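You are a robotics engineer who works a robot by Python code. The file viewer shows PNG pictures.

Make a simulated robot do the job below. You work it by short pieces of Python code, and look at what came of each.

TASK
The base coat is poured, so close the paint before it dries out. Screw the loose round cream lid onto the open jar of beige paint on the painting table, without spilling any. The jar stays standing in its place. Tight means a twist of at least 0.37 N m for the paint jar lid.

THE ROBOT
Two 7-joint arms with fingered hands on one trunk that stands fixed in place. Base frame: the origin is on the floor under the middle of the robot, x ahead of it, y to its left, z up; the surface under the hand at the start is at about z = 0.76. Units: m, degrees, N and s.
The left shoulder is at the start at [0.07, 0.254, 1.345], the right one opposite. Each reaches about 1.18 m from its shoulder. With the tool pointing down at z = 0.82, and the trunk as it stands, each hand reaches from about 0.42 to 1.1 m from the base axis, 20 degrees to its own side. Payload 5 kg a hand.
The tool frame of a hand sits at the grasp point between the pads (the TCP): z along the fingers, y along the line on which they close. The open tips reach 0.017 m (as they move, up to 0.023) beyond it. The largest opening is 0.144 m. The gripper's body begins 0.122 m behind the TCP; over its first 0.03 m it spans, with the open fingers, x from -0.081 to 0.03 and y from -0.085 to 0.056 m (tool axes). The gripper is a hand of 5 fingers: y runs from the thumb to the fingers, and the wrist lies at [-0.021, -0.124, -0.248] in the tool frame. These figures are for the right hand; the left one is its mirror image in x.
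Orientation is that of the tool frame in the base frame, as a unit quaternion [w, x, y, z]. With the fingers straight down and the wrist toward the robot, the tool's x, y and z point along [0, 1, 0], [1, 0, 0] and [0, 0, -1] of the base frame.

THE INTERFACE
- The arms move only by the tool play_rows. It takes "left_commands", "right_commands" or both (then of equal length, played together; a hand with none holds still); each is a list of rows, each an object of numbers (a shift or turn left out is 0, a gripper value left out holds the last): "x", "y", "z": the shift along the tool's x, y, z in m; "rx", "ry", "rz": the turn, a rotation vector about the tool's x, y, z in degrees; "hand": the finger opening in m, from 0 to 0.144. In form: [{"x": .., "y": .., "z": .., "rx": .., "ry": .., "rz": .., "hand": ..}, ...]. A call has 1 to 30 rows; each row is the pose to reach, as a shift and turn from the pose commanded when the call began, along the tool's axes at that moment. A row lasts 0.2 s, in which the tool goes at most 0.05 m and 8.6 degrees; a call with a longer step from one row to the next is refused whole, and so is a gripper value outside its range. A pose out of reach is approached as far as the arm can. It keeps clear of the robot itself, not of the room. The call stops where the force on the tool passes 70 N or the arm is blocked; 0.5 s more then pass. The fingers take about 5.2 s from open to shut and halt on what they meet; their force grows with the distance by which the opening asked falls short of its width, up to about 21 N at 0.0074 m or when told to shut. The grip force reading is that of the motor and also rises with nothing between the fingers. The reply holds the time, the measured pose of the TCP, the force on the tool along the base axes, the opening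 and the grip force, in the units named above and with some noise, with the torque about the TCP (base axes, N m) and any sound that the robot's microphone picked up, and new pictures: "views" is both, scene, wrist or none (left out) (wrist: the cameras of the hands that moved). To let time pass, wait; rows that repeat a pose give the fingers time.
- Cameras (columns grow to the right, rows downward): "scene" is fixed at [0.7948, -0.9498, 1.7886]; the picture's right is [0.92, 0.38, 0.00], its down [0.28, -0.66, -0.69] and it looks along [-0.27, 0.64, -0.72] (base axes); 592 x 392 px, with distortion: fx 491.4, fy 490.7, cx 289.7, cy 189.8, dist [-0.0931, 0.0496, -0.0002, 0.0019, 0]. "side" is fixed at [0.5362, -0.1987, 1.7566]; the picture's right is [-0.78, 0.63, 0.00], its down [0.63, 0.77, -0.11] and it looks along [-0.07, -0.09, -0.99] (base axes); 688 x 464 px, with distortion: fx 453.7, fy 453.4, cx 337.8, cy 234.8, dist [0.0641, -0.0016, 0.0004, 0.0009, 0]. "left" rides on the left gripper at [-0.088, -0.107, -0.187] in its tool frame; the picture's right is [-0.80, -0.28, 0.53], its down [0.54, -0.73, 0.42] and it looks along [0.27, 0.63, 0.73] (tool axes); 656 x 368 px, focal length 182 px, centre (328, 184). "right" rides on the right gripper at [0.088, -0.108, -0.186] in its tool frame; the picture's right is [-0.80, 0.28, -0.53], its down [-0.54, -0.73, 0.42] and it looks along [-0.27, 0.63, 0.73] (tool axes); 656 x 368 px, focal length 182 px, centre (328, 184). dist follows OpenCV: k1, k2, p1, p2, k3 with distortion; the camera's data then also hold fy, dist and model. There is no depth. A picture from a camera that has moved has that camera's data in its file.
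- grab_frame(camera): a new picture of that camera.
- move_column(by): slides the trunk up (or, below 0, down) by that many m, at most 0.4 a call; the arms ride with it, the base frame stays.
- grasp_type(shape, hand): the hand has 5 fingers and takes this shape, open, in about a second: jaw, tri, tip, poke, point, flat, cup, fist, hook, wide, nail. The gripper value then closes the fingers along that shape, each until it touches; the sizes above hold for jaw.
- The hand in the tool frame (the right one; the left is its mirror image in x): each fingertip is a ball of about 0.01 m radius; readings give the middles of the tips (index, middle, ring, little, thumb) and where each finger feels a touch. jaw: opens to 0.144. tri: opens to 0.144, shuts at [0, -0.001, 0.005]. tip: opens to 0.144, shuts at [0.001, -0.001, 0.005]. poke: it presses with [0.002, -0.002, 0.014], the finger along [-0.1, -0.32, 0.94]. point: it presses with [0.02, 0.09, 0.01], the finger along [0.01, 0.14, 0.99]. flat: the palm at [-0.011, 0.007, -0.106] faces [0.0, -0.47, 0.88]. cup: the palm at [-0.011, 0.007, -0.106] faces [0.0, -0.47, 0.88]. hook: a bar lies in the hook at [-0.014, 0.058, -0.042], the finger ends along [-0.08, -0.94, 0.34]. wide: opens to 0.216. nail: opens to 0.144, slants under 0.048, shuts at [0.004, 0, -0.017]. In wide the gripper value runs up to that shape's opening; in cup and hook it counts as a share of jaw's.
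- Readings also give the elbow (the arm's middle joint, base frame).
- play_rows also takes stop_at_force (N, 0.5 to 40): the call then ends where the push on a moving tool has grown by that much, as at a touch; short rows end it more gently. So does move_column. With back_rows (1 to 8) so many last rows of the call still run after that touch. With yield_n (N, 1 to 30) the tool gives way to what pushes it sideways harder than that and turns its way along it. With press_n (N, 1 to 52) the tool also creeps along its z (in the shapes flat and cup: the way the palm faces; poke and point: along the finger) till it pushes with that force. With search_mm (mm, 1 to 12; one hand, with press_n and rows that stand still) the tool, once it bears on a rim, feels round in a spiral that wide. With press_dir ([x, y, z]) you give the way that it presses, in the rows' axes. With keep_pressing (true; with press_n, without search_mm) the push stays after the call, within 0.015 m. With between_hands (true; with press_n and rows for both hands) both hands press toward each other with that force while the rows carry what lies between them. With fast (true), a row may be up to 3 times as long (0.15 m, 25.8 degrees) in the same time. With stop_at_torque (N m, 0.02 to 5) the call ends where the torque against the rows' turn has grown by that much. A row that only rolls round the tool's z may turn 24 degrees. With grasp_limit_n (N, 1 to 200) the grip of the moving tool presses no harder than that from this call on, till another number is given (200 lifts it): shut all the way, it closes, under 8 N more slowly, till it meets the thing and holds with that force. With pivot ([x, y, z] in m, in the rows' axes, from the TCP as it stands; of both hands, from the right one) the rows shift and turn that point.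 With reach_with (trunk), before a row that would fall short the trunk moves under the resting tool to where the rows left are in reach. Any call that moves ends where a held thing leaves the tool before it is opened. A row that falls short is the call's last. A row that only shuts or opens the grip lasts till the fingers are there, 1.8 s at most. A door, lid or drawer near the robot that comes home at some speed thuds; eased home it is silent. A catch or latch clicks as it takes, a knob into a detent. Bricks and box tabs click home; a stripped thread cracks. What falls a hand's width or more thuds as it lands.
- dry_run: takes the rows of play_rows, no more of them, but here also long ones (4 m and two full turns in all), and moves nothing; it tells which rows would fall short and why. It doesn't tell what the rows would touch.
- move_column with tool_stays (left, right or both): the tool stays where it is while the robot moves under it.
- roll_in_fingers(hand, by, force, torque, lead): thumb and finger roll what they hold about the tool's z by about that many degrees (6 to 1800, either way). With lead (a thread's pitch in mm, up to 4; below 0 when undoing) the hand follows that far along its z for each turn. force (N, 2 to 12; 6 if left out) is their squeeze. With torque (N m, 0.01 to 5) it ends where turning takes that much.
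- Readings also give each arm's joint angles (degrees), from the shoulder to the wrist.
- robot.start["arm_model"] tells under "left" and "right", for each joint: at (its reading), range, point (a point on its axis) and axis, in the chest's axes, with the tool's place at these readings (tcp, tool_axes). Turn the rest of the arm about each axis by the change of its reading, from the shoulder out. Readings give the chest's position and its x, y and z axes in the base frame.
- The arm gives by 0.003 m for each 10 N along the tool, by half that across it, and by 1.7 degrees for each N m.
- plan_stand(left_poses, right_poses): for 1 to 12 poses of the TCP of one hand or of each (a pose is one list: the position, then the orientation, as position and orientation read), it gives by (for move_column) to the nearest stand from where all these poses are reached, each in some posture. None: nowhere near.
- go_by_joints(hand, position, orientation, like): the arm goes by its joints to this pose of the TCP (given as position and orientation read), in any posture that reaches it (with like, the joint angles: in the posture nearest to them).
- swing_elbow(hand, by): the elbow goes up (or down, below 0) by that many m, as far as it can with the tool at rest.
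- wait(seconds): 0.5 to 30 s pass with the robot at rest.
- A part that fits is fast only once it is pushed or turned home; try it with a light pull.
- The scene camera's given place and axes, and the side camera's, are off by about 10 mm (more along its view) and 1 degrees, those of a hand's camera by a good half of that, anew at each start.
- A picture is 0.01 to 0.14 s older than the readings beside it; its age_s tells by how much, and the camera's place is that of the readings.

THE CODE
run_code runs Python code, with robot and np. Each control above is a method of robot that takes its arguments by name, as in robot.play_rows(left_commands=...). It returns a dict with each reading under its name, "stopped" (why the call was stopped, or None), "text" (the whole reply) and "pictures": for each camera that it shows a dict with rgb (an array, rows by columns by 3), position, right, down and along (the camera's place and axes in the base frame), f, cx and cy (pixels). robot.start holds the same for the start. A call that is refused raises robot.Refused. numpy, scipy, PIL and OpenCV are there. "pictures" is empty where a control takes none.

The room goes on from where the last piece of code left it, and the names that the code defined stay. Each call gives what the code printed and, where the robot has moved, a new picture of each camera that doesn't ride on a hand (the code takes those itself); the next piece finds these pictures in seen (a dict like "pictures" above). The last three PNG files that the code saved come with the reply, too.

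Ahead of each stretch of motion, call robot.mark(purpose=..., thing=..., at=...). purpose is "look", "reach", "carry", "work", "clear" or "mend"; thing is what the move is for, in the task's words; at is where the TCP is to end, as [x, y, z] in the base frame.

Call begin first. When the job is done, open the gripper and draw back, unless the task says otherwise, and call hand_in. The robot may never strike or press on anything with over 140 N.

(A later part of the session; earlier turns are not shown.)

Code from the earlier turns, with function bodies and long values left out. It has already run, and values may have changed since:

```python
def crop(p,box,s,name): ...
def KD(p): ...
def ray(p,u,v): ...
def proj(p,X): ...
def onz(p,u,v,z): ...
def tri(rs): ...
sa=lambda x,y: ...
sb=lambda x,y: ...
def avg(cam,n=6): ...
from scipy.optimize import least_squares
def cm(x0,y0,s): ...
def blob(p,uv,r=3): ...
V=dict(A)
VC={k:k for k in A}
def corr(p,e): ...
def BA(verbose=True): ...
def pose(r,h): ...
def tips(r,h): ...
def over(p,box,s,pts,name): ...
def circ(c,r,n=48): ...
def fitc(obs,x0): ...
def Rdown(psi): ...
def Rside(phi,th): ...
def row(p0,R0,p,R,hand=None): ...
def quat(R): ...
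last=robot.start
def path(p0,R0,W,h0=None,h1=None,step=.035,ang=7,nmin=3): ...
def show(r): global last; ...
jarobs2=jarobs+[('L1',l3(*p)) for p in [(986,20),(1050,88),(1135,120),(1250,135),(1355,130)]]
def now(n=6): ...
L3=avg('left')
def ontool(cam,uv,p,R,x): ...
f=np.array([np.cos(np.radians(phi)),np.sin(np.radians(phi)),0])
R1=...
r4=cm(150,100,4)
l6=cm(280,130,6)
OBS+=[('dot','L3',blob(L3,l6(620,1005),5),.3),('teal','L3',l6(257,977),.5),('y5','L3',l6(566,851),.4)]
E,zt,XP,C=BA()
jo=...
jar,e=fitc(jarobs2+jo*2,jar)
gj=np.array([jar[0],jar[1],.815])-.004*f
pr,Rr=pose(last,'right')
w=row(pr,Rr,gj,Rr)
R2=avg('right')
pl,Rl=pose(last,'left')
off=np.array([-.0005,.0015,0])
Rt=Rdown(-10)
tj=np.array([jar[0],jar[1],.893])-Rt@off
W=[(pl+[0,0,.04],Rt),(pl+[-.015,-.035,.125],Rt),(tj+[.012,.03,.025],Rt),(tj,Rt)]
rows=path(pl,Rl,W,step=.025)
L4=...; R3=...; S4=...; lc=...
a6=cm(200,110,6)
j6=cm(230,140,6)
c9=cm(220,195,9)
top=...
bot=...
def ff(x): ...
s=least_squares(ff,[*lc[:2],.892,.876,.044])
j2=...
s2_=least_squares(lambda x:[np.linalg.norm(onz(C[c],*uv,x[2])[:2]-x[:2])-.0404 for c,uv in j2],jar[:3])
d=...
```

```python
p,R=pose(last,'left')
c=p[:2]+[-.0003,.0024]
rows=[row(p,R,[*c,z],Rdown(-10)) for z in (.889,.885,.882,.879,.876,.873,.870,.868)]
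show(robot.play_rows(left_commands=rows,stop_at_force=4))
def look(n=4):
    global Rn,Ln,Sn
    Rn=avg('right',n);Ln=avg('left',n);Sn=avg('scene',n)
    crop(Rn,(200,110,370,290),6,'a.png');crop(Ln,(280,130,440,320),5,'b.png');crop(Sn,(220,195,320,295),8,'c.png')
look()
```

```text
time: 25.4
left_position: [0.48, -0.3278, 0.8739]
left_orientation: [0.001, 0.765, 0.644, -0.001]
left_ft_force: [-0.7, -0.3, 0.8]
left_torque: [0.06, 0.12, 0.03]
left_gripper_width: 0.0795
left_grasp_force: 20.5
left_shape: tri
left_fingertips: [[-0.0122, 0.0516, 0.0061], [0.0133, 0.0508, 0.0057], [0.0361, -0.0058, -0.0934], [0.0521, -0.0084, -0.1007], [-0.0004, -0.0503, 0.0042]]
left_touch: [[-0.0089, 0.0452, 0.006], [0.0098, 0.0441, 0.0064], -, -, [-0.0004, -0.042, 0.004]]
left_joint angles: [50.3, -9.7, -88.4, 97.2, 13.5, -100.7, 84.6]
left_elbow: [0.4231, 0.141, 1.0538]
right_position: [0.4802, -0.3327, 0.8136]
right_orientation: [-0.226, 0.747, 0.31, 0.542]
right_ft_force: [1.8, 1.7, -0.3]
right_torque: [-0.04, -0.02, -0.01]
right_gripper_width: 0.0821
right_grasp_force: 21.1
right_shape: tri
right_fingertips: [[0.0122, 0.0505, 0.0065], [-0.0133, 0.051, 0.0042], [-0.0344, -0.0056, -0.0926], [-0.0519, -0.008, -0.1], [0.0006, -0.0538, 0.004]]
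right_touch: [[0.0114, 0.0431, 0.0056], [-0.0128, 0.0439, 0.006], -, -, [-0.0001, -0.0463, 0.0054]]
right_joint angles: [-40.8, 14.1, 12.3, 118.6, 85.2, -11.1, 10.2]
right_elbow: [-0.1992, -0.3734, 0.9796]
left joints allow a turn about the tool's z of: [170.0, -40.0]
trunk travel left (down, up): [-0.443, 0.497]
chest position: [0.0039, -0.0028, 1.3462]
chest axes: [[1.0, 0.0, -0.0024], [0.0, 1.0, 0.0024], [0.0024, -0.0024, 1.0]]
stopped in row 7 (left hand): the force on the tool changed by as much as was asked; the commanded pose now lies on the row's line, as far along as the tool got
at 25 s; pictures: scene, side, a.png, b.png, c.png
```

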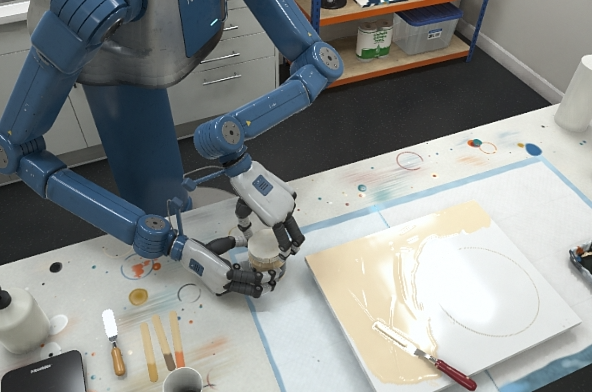

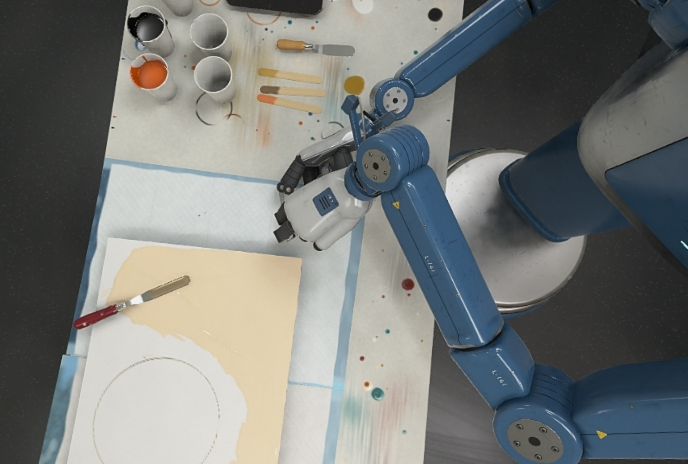

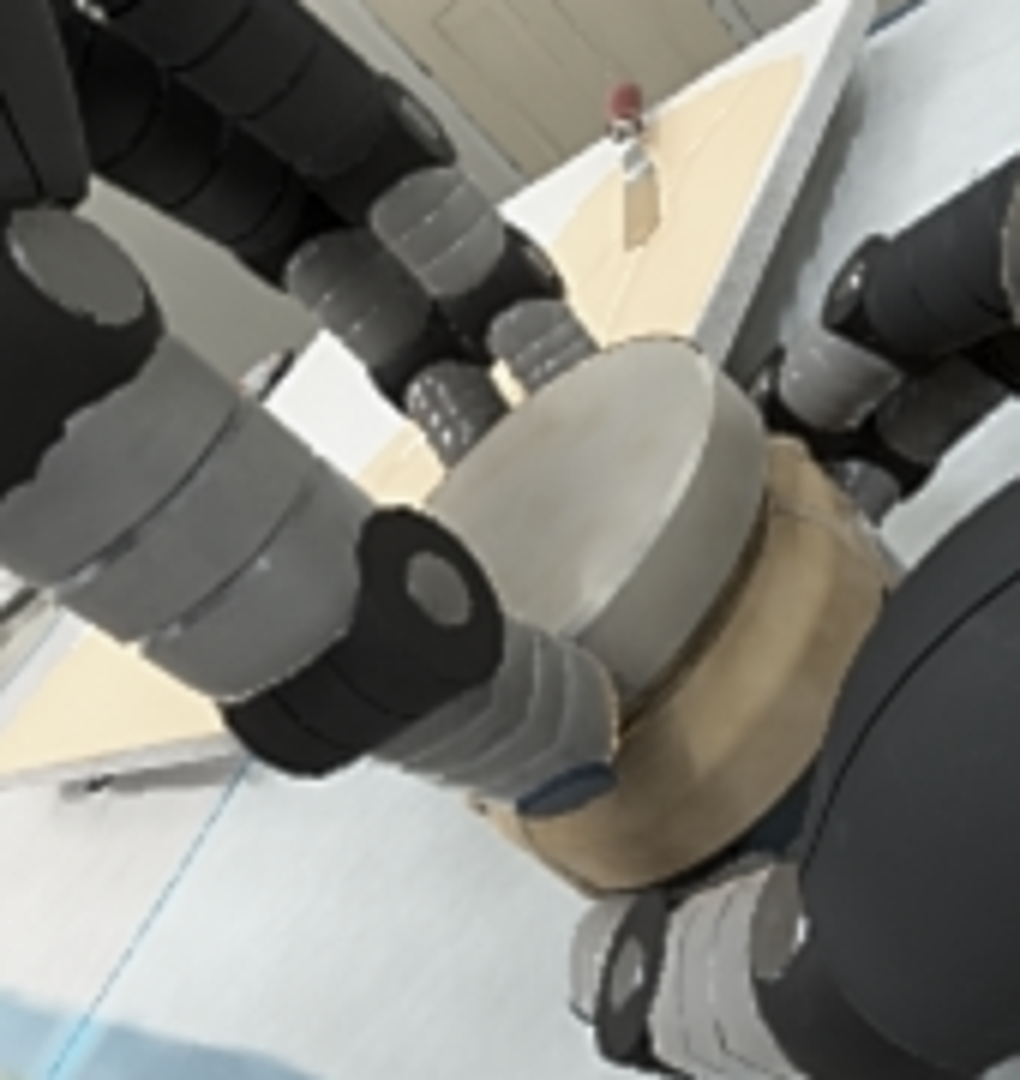

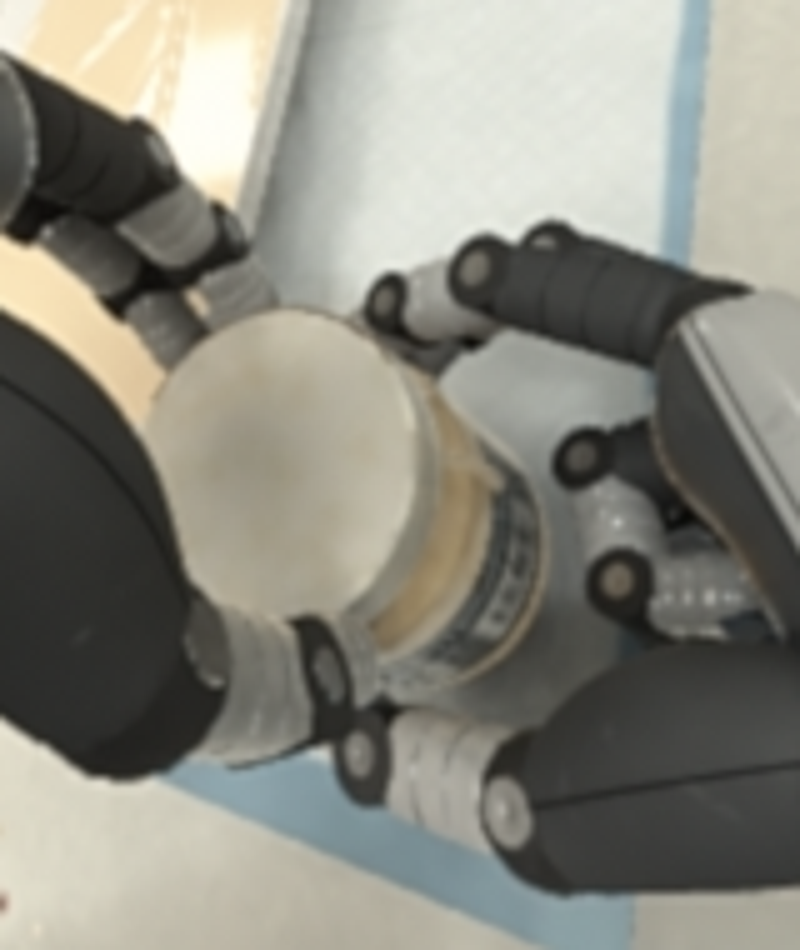

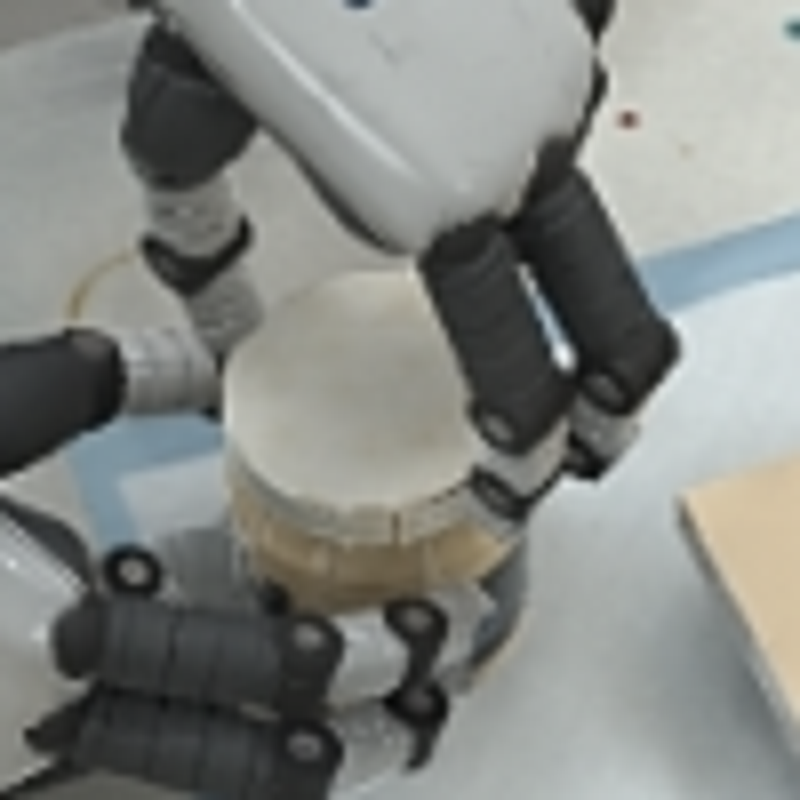

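```python
p,R=pose(last,'left')
robot.mark(purpose='work',thing='cream lid',at=[float(p[0]),float(p[1]),.872])
def yaw(r):
    R=pose(r,'left')[1]; return np.degrees(np.arctan2(R[1,1],R[0,1]))
rows=[dict(rz=float(a)) for a in [3]+list(range(9,146,8))+[150]]
show(robot.play_rows(left_commands=rows,press_n=5,stop_at_torque=.35,pivot=[0,.001,0]))
print(yaw(last));look()
```

```text
time: 29.8
left_position: [0.4825, -0.3281, 0.871]
left_orientation: [0.001, 0.821, -0.571, 0.001]
left_ft_force: [-0.2, 0.9, 5.7]
left_torque: [0.04, -0.09, 0.12]
left_gripper_width: 0.0795
left_grasp_force: 21.4
left_shape: tri
left_fingertips: [[-0.0118, 0.0505, 0.006], [0.0127, 0.0507, 0.0053], [0.0361, -0.0058, -0.0934], [0.0521, -0.0084, -0.1007], [-0.0004, -0.0503, 0.0042]]
left_touch: [[-0.0088, 0.0457, 0.0061], [0.0096, 0.0448, 0.0053], -, -, [-0.0004, -0.0424, 0.004]]
left_joint angles: [66.2, -13.3, -88.5, 63.9, 103.0, -81.8, -86.2]
left_elbow: [0.4785, 0.1122, 1.1631]
right_position: [0.4799, -0.3329, 0.8134]
right_orientation: [-0.226, 0.748, 0.309, 0.542]
right_ft_force: [0.0, 1.5, 2.2]
right_torque: [0.0, -0.01, -0.07]
right_gripper_width: 0.0818
right_grasp_force: 20.6
right_shape: tri
right_fingertips: [[0.0122, 0.0505, 0.0065], [-0.0115, 0.051, 0.0054], [-0.0344, -0.0056, -0.0926], [-0.0519, -0.008, -0.1], [0.0006, -0.0538, 0.004]]
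right_touch: [[0.0118, 0.0431, 0.0049], [-0.0135, 0.0431, 0.0048], -, -, [-0.0002, -0.0457, 0.005]]
right_joint angles: [-40.8, 13.9, 12.4, 118.7, 84.5, -11.1, 10.9]
right_elbow: [-0.1989, -0.3725, 0.98]
left joints allow a turn about the tool's z of: [20.0, -190.0]
trunk travel left (down, up): [-0.443, 0.497]
chest position: [0.0042, -0.0031, 1.3462]
chest axes: [[1.0, 0.0003, -0.0027], [-0.0003, 1.0, 0.0026], [0.0027, -0.0026, 1.0]]
-159.63674884379512
at 30 s; pictures: scene, side, a.png, b.png, c.png
```

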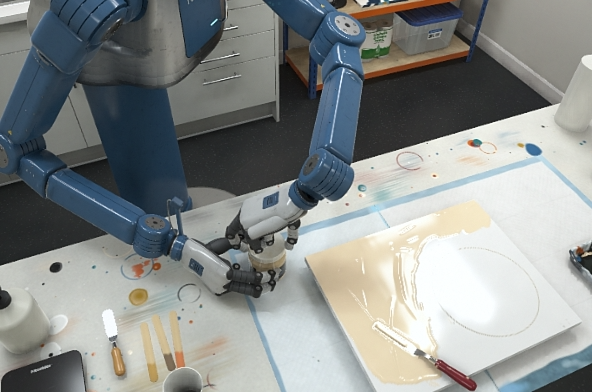

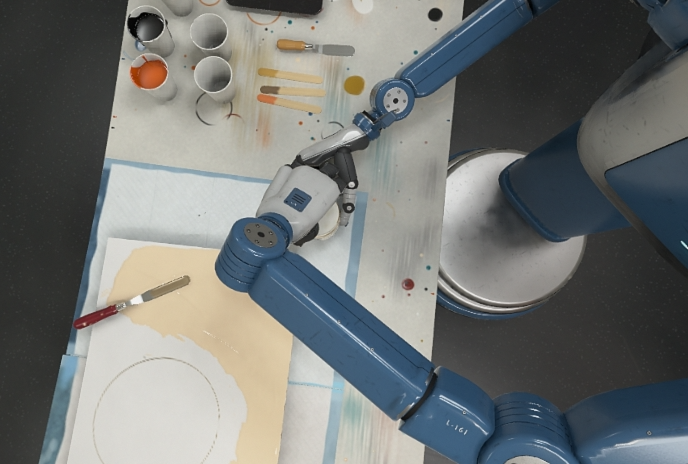

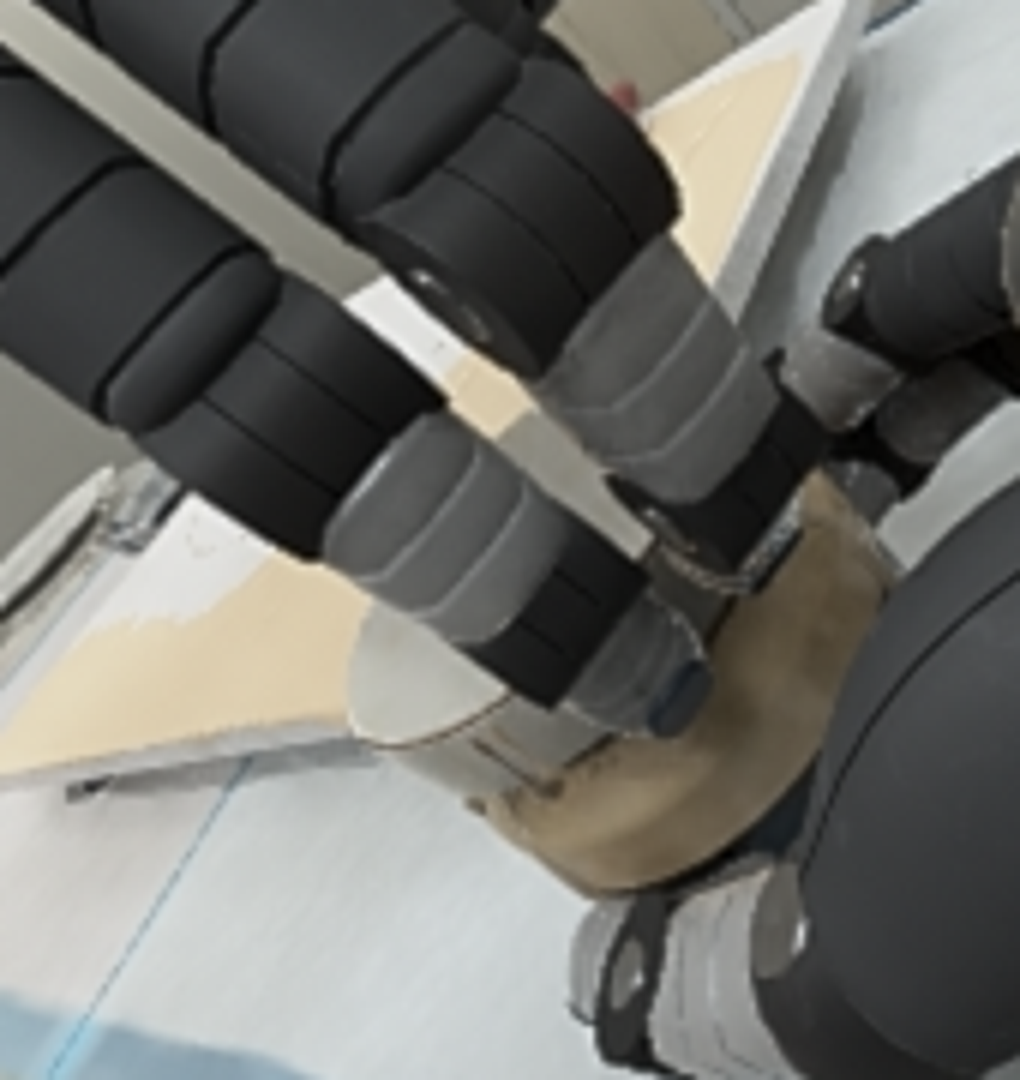

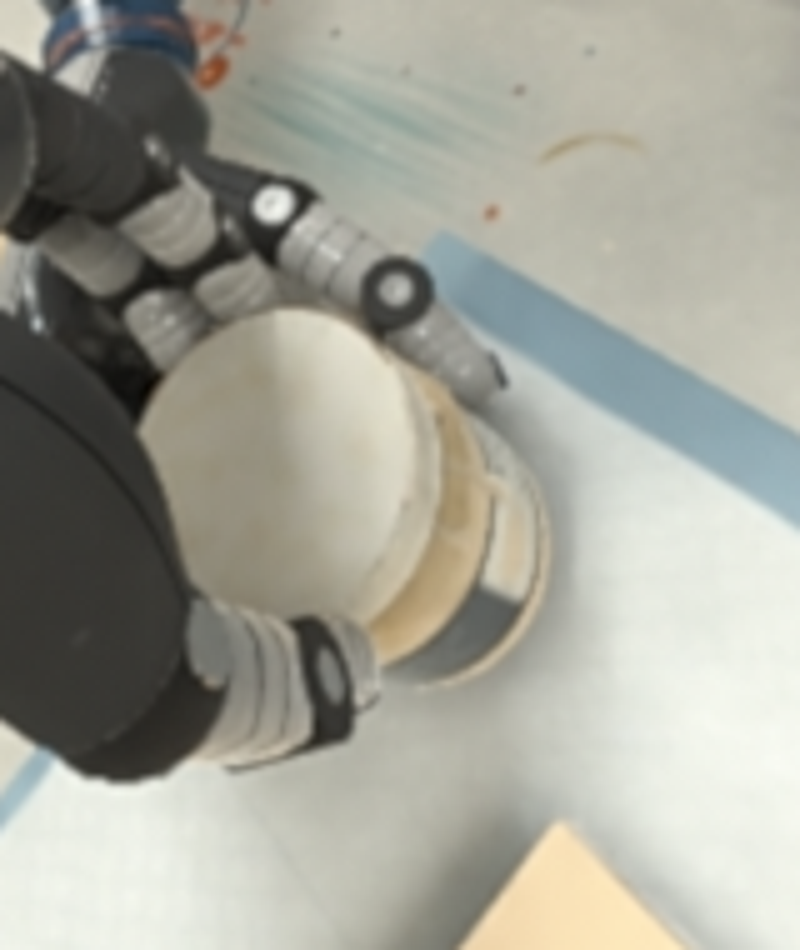

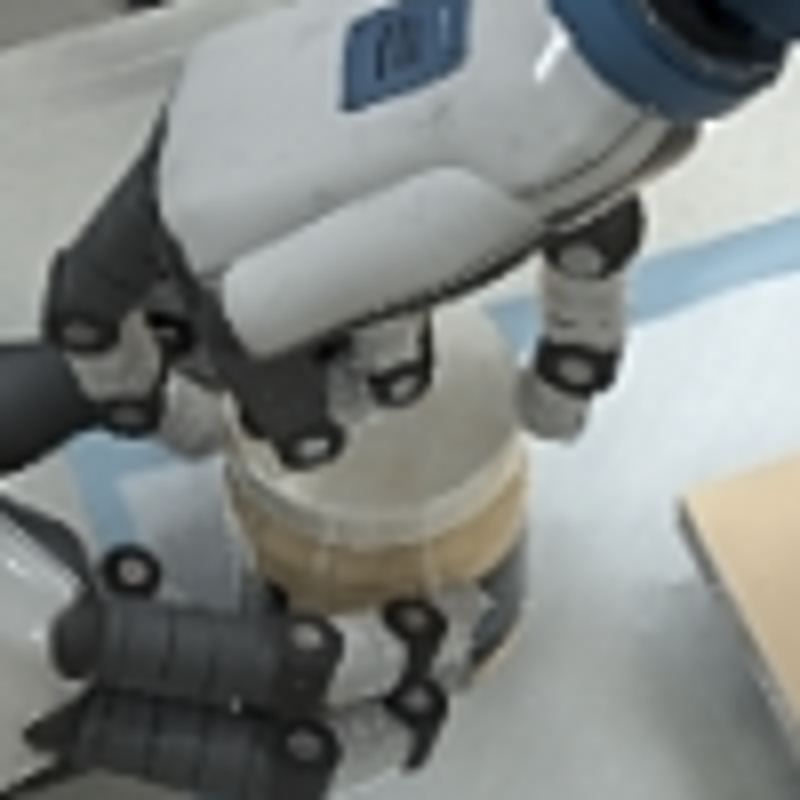

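```python
def regrip(back=150,dz=-.0012):
    n=10
    rows=[dict(z=-.001,hand=.09),dict(z=-.001,hand=.101)]
    for i in range(1,n+1):
        u=i/n; s=.4*u+.6*(3*u*u-2*u**3)
        rows.append(dict(rz=-back*s,z=dz,hand=.101))
    return rows
n=22
rows=[dict(hand=.100)]
for i in range(1,n+1):
    u=i/n; s=.55*u+.45*(3*u*u-2*u**3)
    rows.append(dict(rz=-150*s,z=-.0012*u-.007*np.sin(np.pi*u),hand=.100))
rows+=[dict(rows[-1],hand=.07)]
show(robot.play_rows(left_commands=rows,pivot=[0,.001,0]))
print(yaw(last));look()
```

```text
time: 38.0
left_position: [0.4801, -0.3285, 0.8704]
left_orientation: [0.001, 0.767, 0.641, 0.0]
left_ft_force: [-1.3, 0.4, 0.9]
left_torque: [-0.01, 0.08, 0.02]
left_gripper_width: 0.0802
left_grasp_force: 21.6
left_shape: tri
left_fingertips: [[-0.0125, 0.0505, 0.0065], [0.0127, 0.0507, 0.0053], [0.0349, -0.0104, -0.0864], [0.0509, -0.0104, -0.0948], [0.0002, -0.0505, 0.0057]]
left_touch: [[-0.0101, 0.0425, 0.0058], [0.0126, 0.044, 0.0055], -, -, [0.0011, -0.0439, 0.0049]]
left_joint angles: [48.9, -9.6, -87.6, 97.1, 12.0, -100.4, 83.3]
left_elbow: [0.413, 0.1427, 1.0468]
right_position: [0.4802, -0.3328, 0.8131]
right_orientation: [-0.226, 0.749, 0.31, 0.541]
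right_ft_force: [-0.2, 0.8, -0.3]
right_torque: [-0.04, -0.03, -0.06]
right_gripper_width: 0.0817
right_grasp_force: 21.0
right_shape: tri
right_fingertips: [[0.0133, 0.05, 0.006], [-0.0115, 0.051, 0.0054], [-0.0344, -0.0056, -0.0926], [-0.0519, -0.008, -0.1], [0.0006, -0.0538, 0.004]]
right_touch: [[0.0122, 0.0434, 0.0051], [-0.0118, 0.0424, 0.0051], -, -, [0.0017, -0.0461, 0.005]]
right_joint angles: [-40.7, 14.0, 12.3, 118.5, 84.7, -11.1, 10.7]
right_elbow: [-0.1987, -0.3743, 0.9821]
left joints allow a turn about the tool's z of: [170.0, -40.0]
trunk travel left (down, up): [-0.443, 0.497]
chest position: [0.0039, -0.0029, 1.3464]
chest axes: [[1.0, 0.0, -0.0025], [0.0, 1.0, 0.0025], [0.0025, -0.0025, 1.0]]
-10.227342908119729
at 38 s; pictures: scene, side, a.png, b.png, c.png
```

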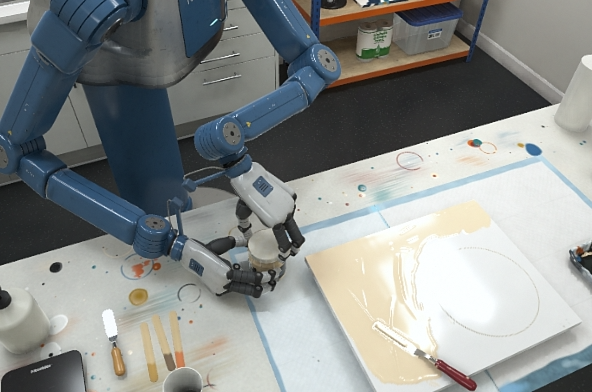

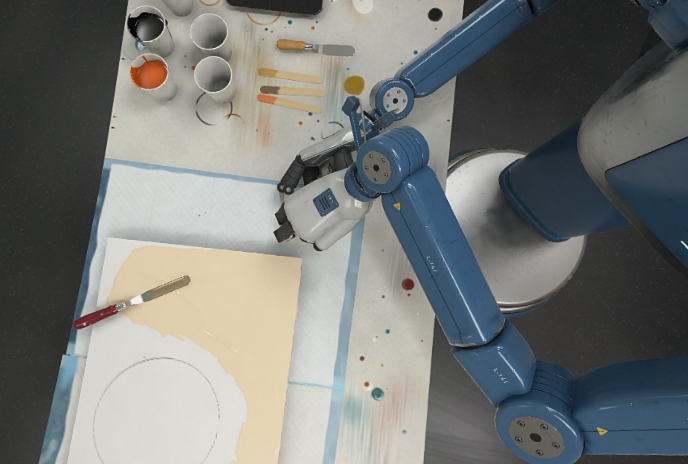

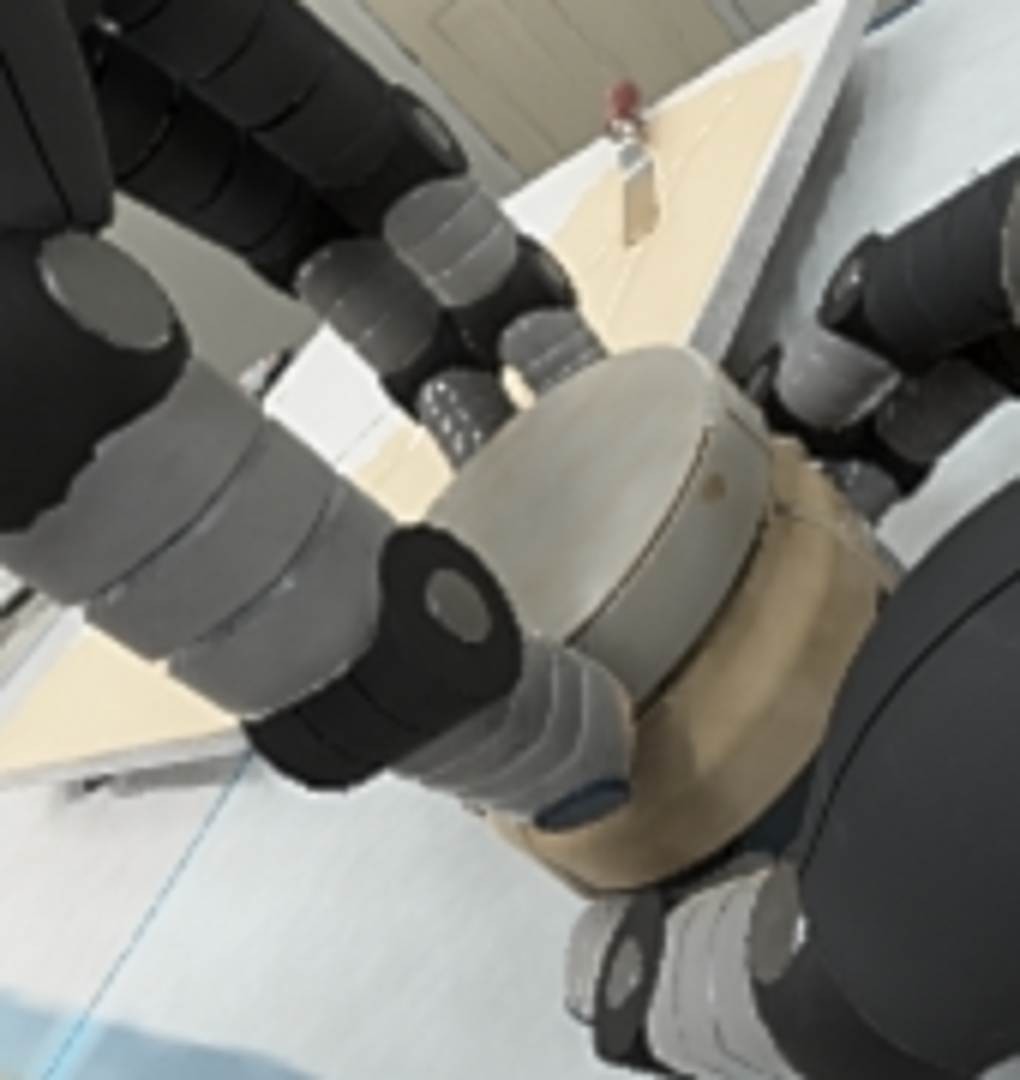

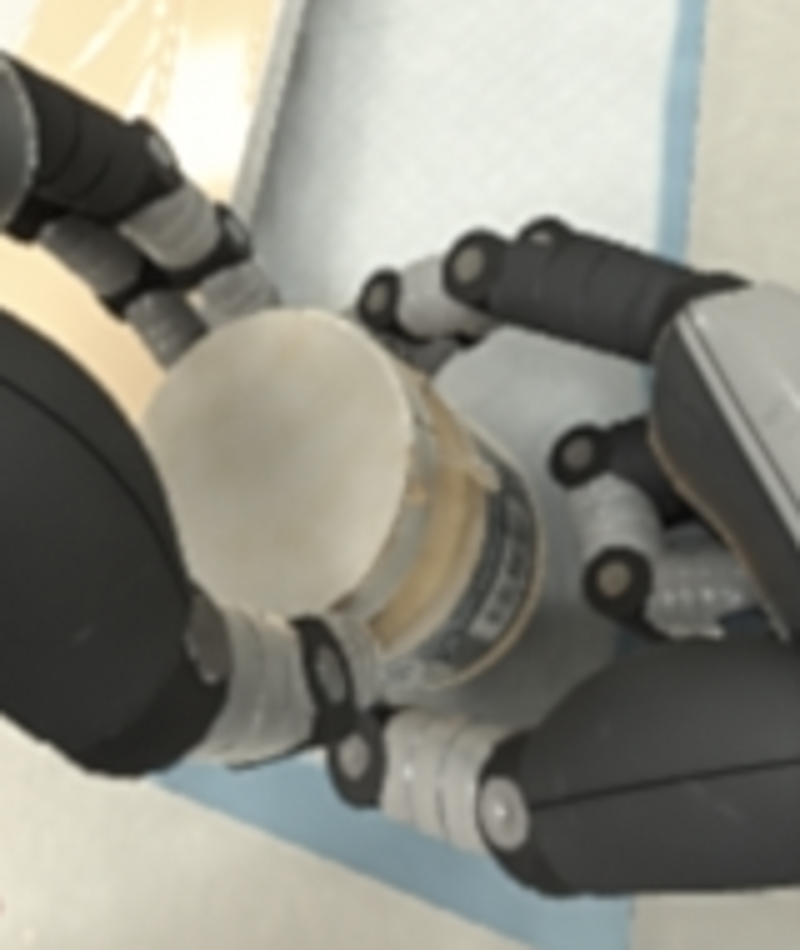

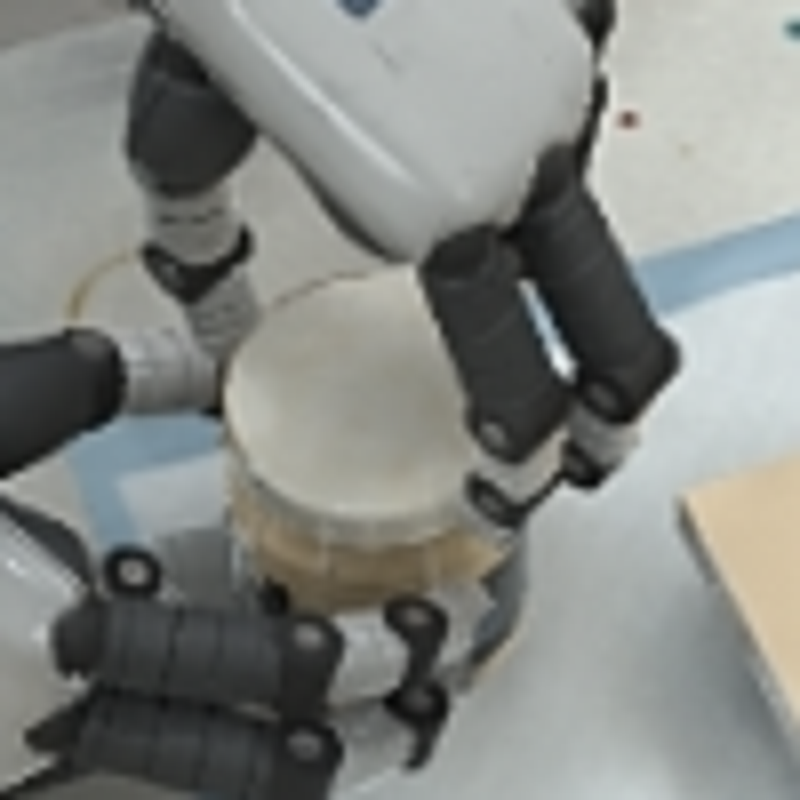

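```python
rows=[dict(rz=float(a)) for a in [2]+list(range(6,151,6))]
show(robot.play_rows(left_commands=rows,press_n=4,stop_at_torque=.42,pivot=[0,.0005,0]))
print(yaw(last));look()
```

```text
time: 42.9
left_position: [0.4817, -0.3295, 0.8687]
left_orientation: [0.001, 0.957, -0.288, 0.004]
left_ft_force: [-1.5, 1.4, 1.9]
left_torque: [0.01, 0.04, 0.31]
left_gripper_width: 0.0789
left_grasp_force: 21.4
left_shape: tri
left_fingertips: [[-0.0125, 0.0505, 0.0065], [0.0117, 0.0515, 0.0054], [0.0367, -0.0074, -0.0933], [0.0526, -0.0058, -0.1009], [-0.0003, -0.0511, 0.0045]]
left_touch: [[-0.0107, 0.0428, 0.0055], [0.0108, 0.0437, 0.006], -, -, [0.0, -0.0433, 0.0042]]
left_joint angles: [64.9, -3.1, -89.4, 81.3, 90.3, -60.0, -46.4]
left_elbow: [0.4897, 0.1923, 1.1498]
right_position: [0.4791, -0.3323, 0.8132]
right_orientation: [-0.22, 0.751, 0.302, 0.544]
right_ft_force: [2.6, 0.8, -0.1]
right_torque: [0.0, 0.01, -0.28]
right_gripper_width: 0.0814
right_grasp_force: 21.3
right_shape: tri
right_fingertips: [[0.0128, 0.0505, 0.005], [-0.0119, 0.0506, 0.0053], [-0.0344, -0.0056, -0.0926], [-0.0519, -0.008, -0.1], [0.0004, -0.0536, 0.0048]]
right_touch: [[0.0122, 0.0418, 0.0048], [-0.0124, 0.0434, 0.0048], -, -, [0.0004, -0.0461, 0.0055]]
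right_joint angles: [-40.8, 12.9, 12.4, 118.7, 83.1, -10.4, 11.5]
right_elbow: [-0.2025, -0.3667, 0.9805]
left joints allow a turn about the tool's z of: [60.0, -130.0]
trunk travel left (down, up): [-0.443, 0.497]
chest position: [0.0043, -0.0019, 1.3467]
chest axes: [[1.0, 0.0, -0.0029], [0.0, 1.0, 0.0019], [0.0029, -0.0019, 1.0]]
stopped in row 21 (left hand): the torque grew by the amount asked; the commanded pose is now the measured one
-123.49723888198969
at 43 s; pictures: scene, side, a.png, b.png, c.png
```

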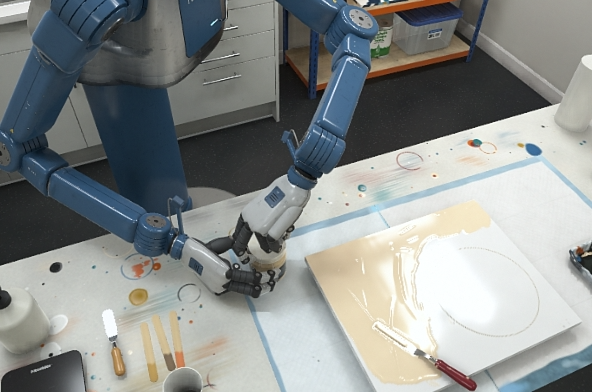

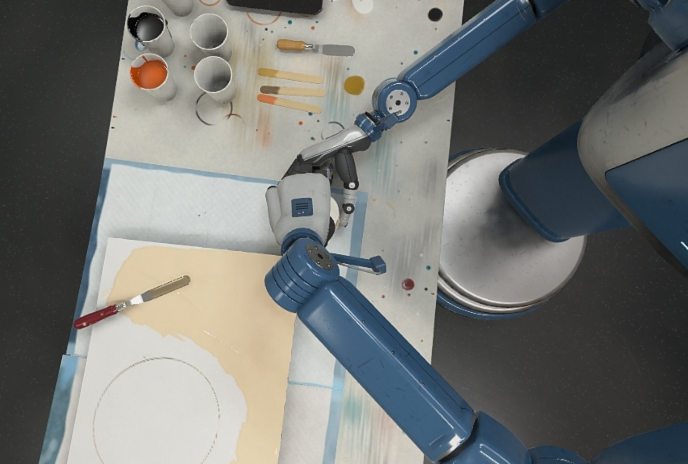

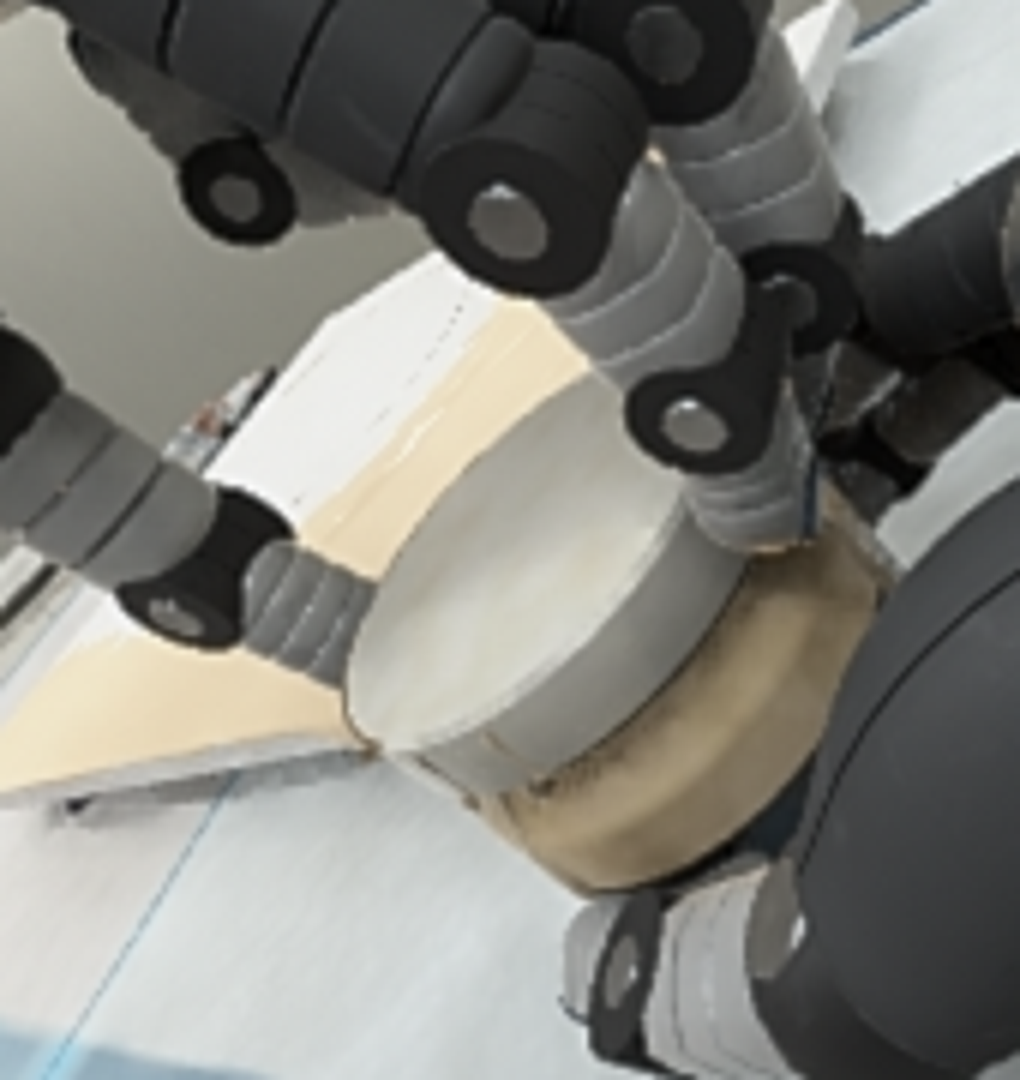

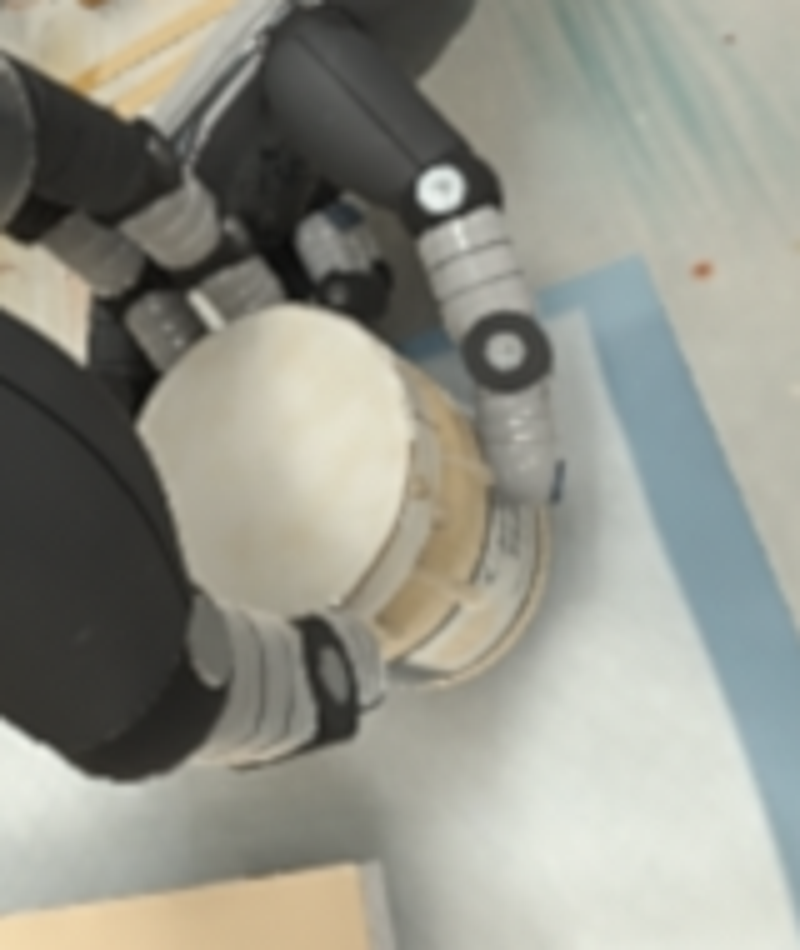

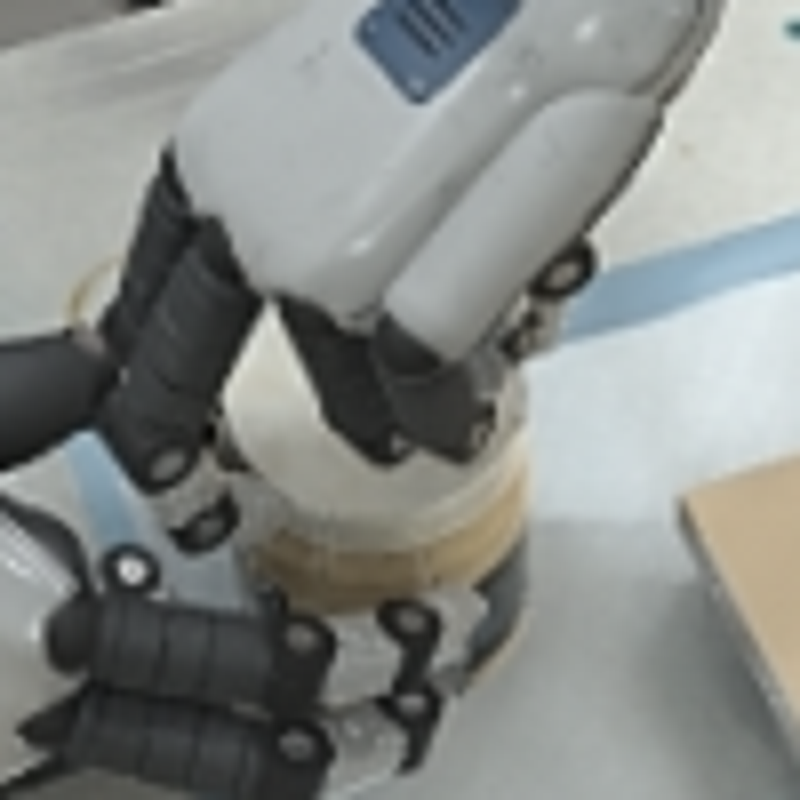

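```python
show(robot.play_rows(left_commands=[dict(rz=a) for a in (.5,1.,1.5,2.)],stop_at_torque=.3))
print(yaw(last))
```

```text
time: 43.8
left_position: [0.482, -0.3296, 0.8687]
left_orientation: [0.002, 0.953, -0.303, 0.002]
left_ft_force: [-2.3, -0.4, 0.7]
left_torque: [-0.05, 0.05, 0.58]
left_gripper_width: 0.079
left_grasp_force: 21.2
left_shape: tri
left_fingertips: [[-0.012, 0.0504, 0.0056], [0.0117, 0.0515, 0.0054], [0.0367, -0.0074, -0.0933], [0.0526, -0.0058, -0.1009], [-0.0018, -0.0507, 0.0035]]
left_touch: [[-0.0102, 0.0427, 0.006], [0.0104, 0.0428, 0.0055], -, -, [-0.0014, -0.0431, 0.004]]
left_joint angles: [64.8, -3.5, -89.1, 80.3, 91.4, -61.0, -48.8]
left_elbow: [0.4893, 0.1885, 1.1483]
right_position: [0.4791, -0.3326, 0.8129]
right_orientation: [-0.217, 0.752, 0.301, 0.545]
right_ft_force: [2.0, 1.0, 0.6]
right_torque: [-0.06, -0.01, -0.52]
right_gripper_width: 0.0813
right_grasp_force: 21.1
right_shape: tri
right_fingertips: [[0.0128, 0.0505, 0.005], [-0.0119, 0.0506, 0.0053], [-0.0344, -0.0056, -0.0926], [-0.0519, -0.008, -0.1], [0.0011, -0.0553, 0.0054]]
right_touch: [[0.0131, 0.0426, 0.0052], [-0.012, 0.0429, 0.0049], -, -, [0.0022, -0.0457, 0.0052]]
right_joint angles: [-40.8, 12.6, 12.5, 118.8, 82.5, -10.4, 12.0]
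right_elbow: [-0.2048, -0.3653, 0.9806]
left joints allow a turn about the tool's z of: [50.0, -140.0]
trunk travel left (down, up): [-0.443, 0.497]
chest position: [0.0043, -0.0023, 1.3468]
chest axes: [[1.0, 0.0, -0.003], [0.0, 1.0, 0.0022], [0.003, -0.0022, 1.0]]
-125.2758053010237
at 44 s; pictures: scene, side
```

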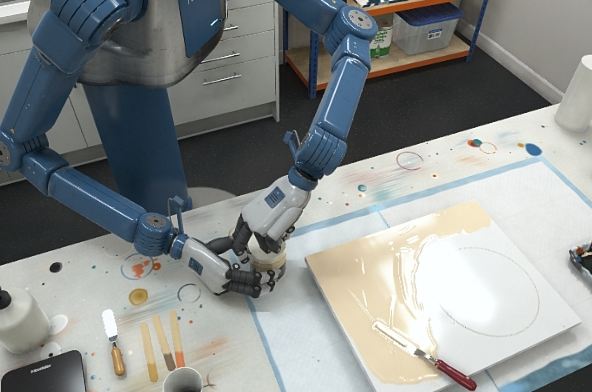

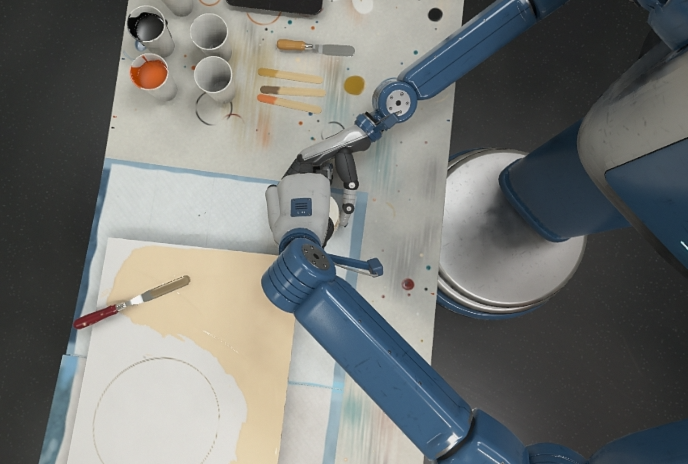

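```python
Rn=avg('right');Sn=avg('scene');Ln=avg('left')
C['Rn']=corr(Rn,E['right']);C['Sn']=corr(Sn,E['scene'])
c=np.array([.4800,-.3288])
pts=np.vstack([circ([*c,.868],.0443),circ([*c,.852],.0443)])
over(C['Rn'],(230,140,370,280),8,pts,'a.png');over(C['Sn'],(220,195,320,295),8,pts,'b.png');
```

```text
at 44 s; pictures: a.png, b.png
```

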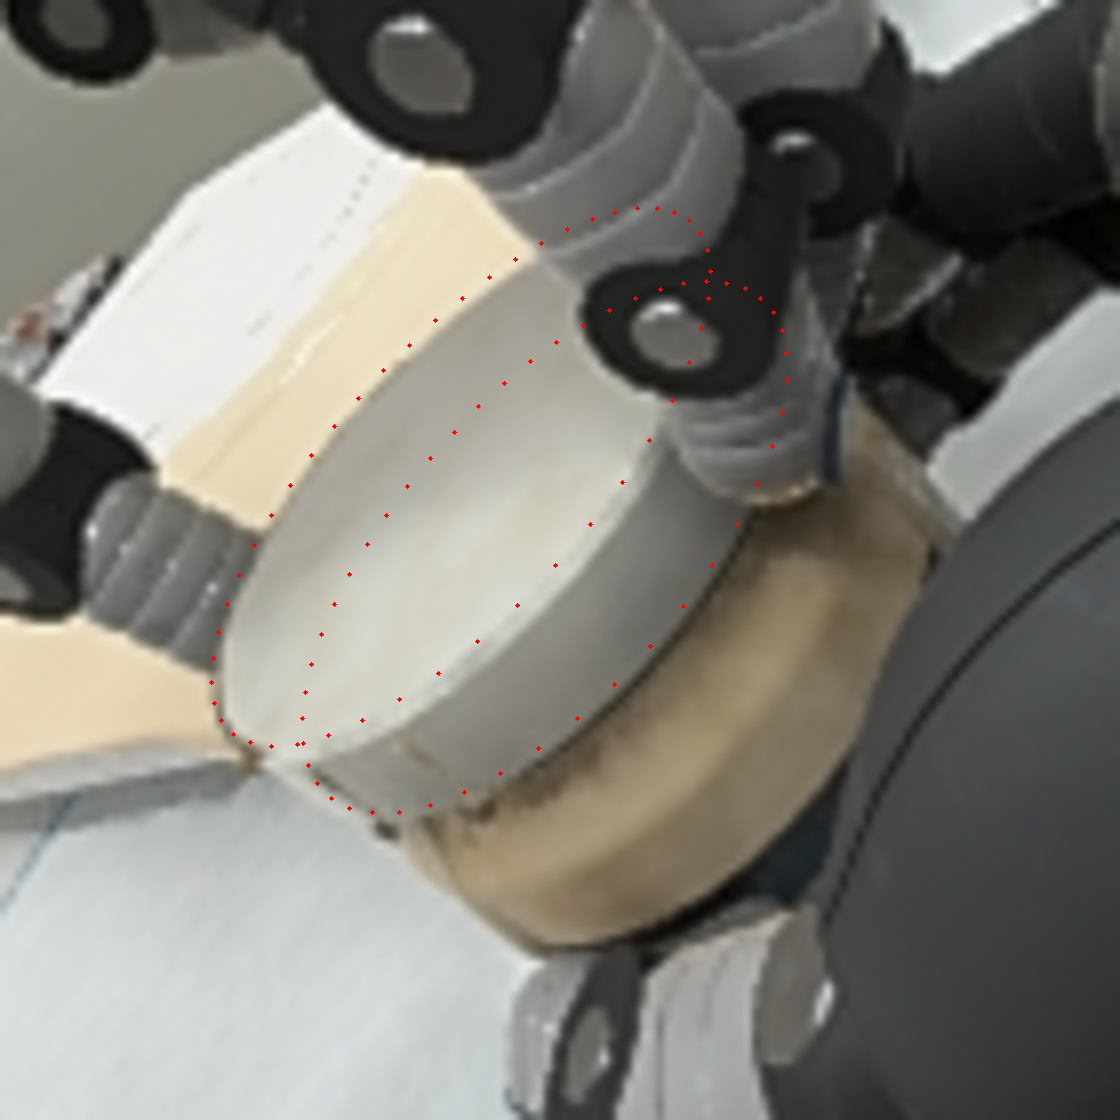

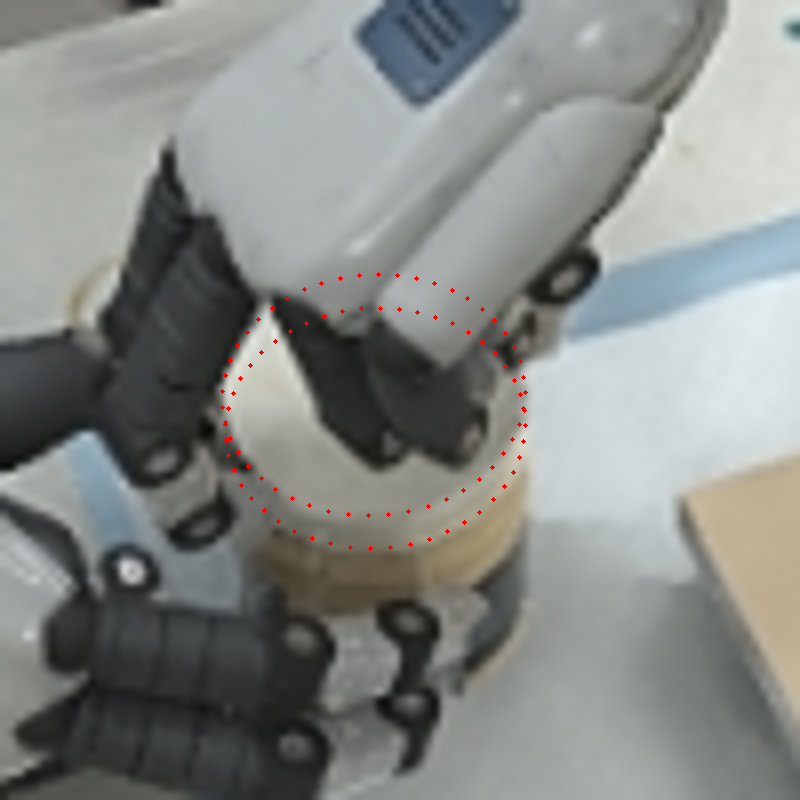

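```python
p,R=pose(last,'left')
end=[.53,-.12,1.03]
robot.mark(purpose='clear',thing='cream lid',at=end)
rows=[dict(hand=.098)]+path(p,R,[(p+[0,0,.06],R),(end,Rdown(-75))],.098,.135,step=.03)
for w in rows[1:4]: w['hand']=.098
d=robot.dry_run(left_commands=rows)['text'];print(d)
if d.startswith('every'):
    show(robot.play_rows(left_commands=rows)); look()
```

```text
every row is in reach
left fingertips at the last pose, as now bent (base frame): [[0.533, -0.171, 1.024], [0.556, -0.166, 1.024], [0.565, -0.105, 1.123], [0.581, -0.1, 1.131], [0.518, -0.07, 1.025]]
time: 47.9
left_position: [0.534, -0.1188, 1.0278]
left_orientation: [0.002, 0.992, 0.123, 0.002]
left_ft_force: [-0.8, 0.3, 0.2]
left_torque: [0.0, -0.01, 0.0]
left_gripper_width: 0.1357
left_grasp_force: 0.1
left_shape: tri
left_fingertips: [[-0.0142, 0.0776, 0.0058], [0.0125, 0.077, 0.0064], [0.0352, -0.0102, -0.0788], [0.0511, -0.0118, -0.0876], [0.0009, -0.078, 0.0037]]
left_joint angles: [74.8, 27.5, -83.0, 119.3, 67.9, -60.3, 16.4]
left_elbow: [0.4903, 0.4398, 1.2383]
right_position: [0.479, -0.332, 0.8135]
right_orientation: [-0.223, 0.751, 0.304, 0.542]
right_ft_force: [0.6, -0.1, 0.2]
right_torque: [0.03, 0.02, -0.07]
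right_gripper_width: 0.0813
right_grasp_force: 21.5
right_shape: tri
right_fingertips: [[0.0128, 0.0505, 0.005], [-0.0119, 0.0506, 0.0053], [-0.0344, -0.0056, -0.0926], [-0.0519, -0.008, -0.1], [0.0003, -0.0543, 0.0049]]
right_touch: [[0.0129, 0.0419, 0.0051], [-0.0121, 0.0432, 0.0052], -, -, [0.0009, -0.0457, 0.0051]]
right_joint angles: [-40.8, 13.5, 12.4, 118.6, 84.1, -10.7, 11.2]
right_elbow: [-0.202, -0.3692, 0.9801]
left joints allow a turn about the tool's z of: [190.0, -140.0]
trunk travel left (down, up): [-0.443, 0.497]
chest position: [0.0042, -0.0006, 1.3458]
chest axes: [[1.0, -0.0001, -0.0031], [0.0001, 1.0, 0.0008], [0.0031, -0.0008, 1.0]]
at 48 s; pictures: scene, side, a.png, b.png, c.png
```

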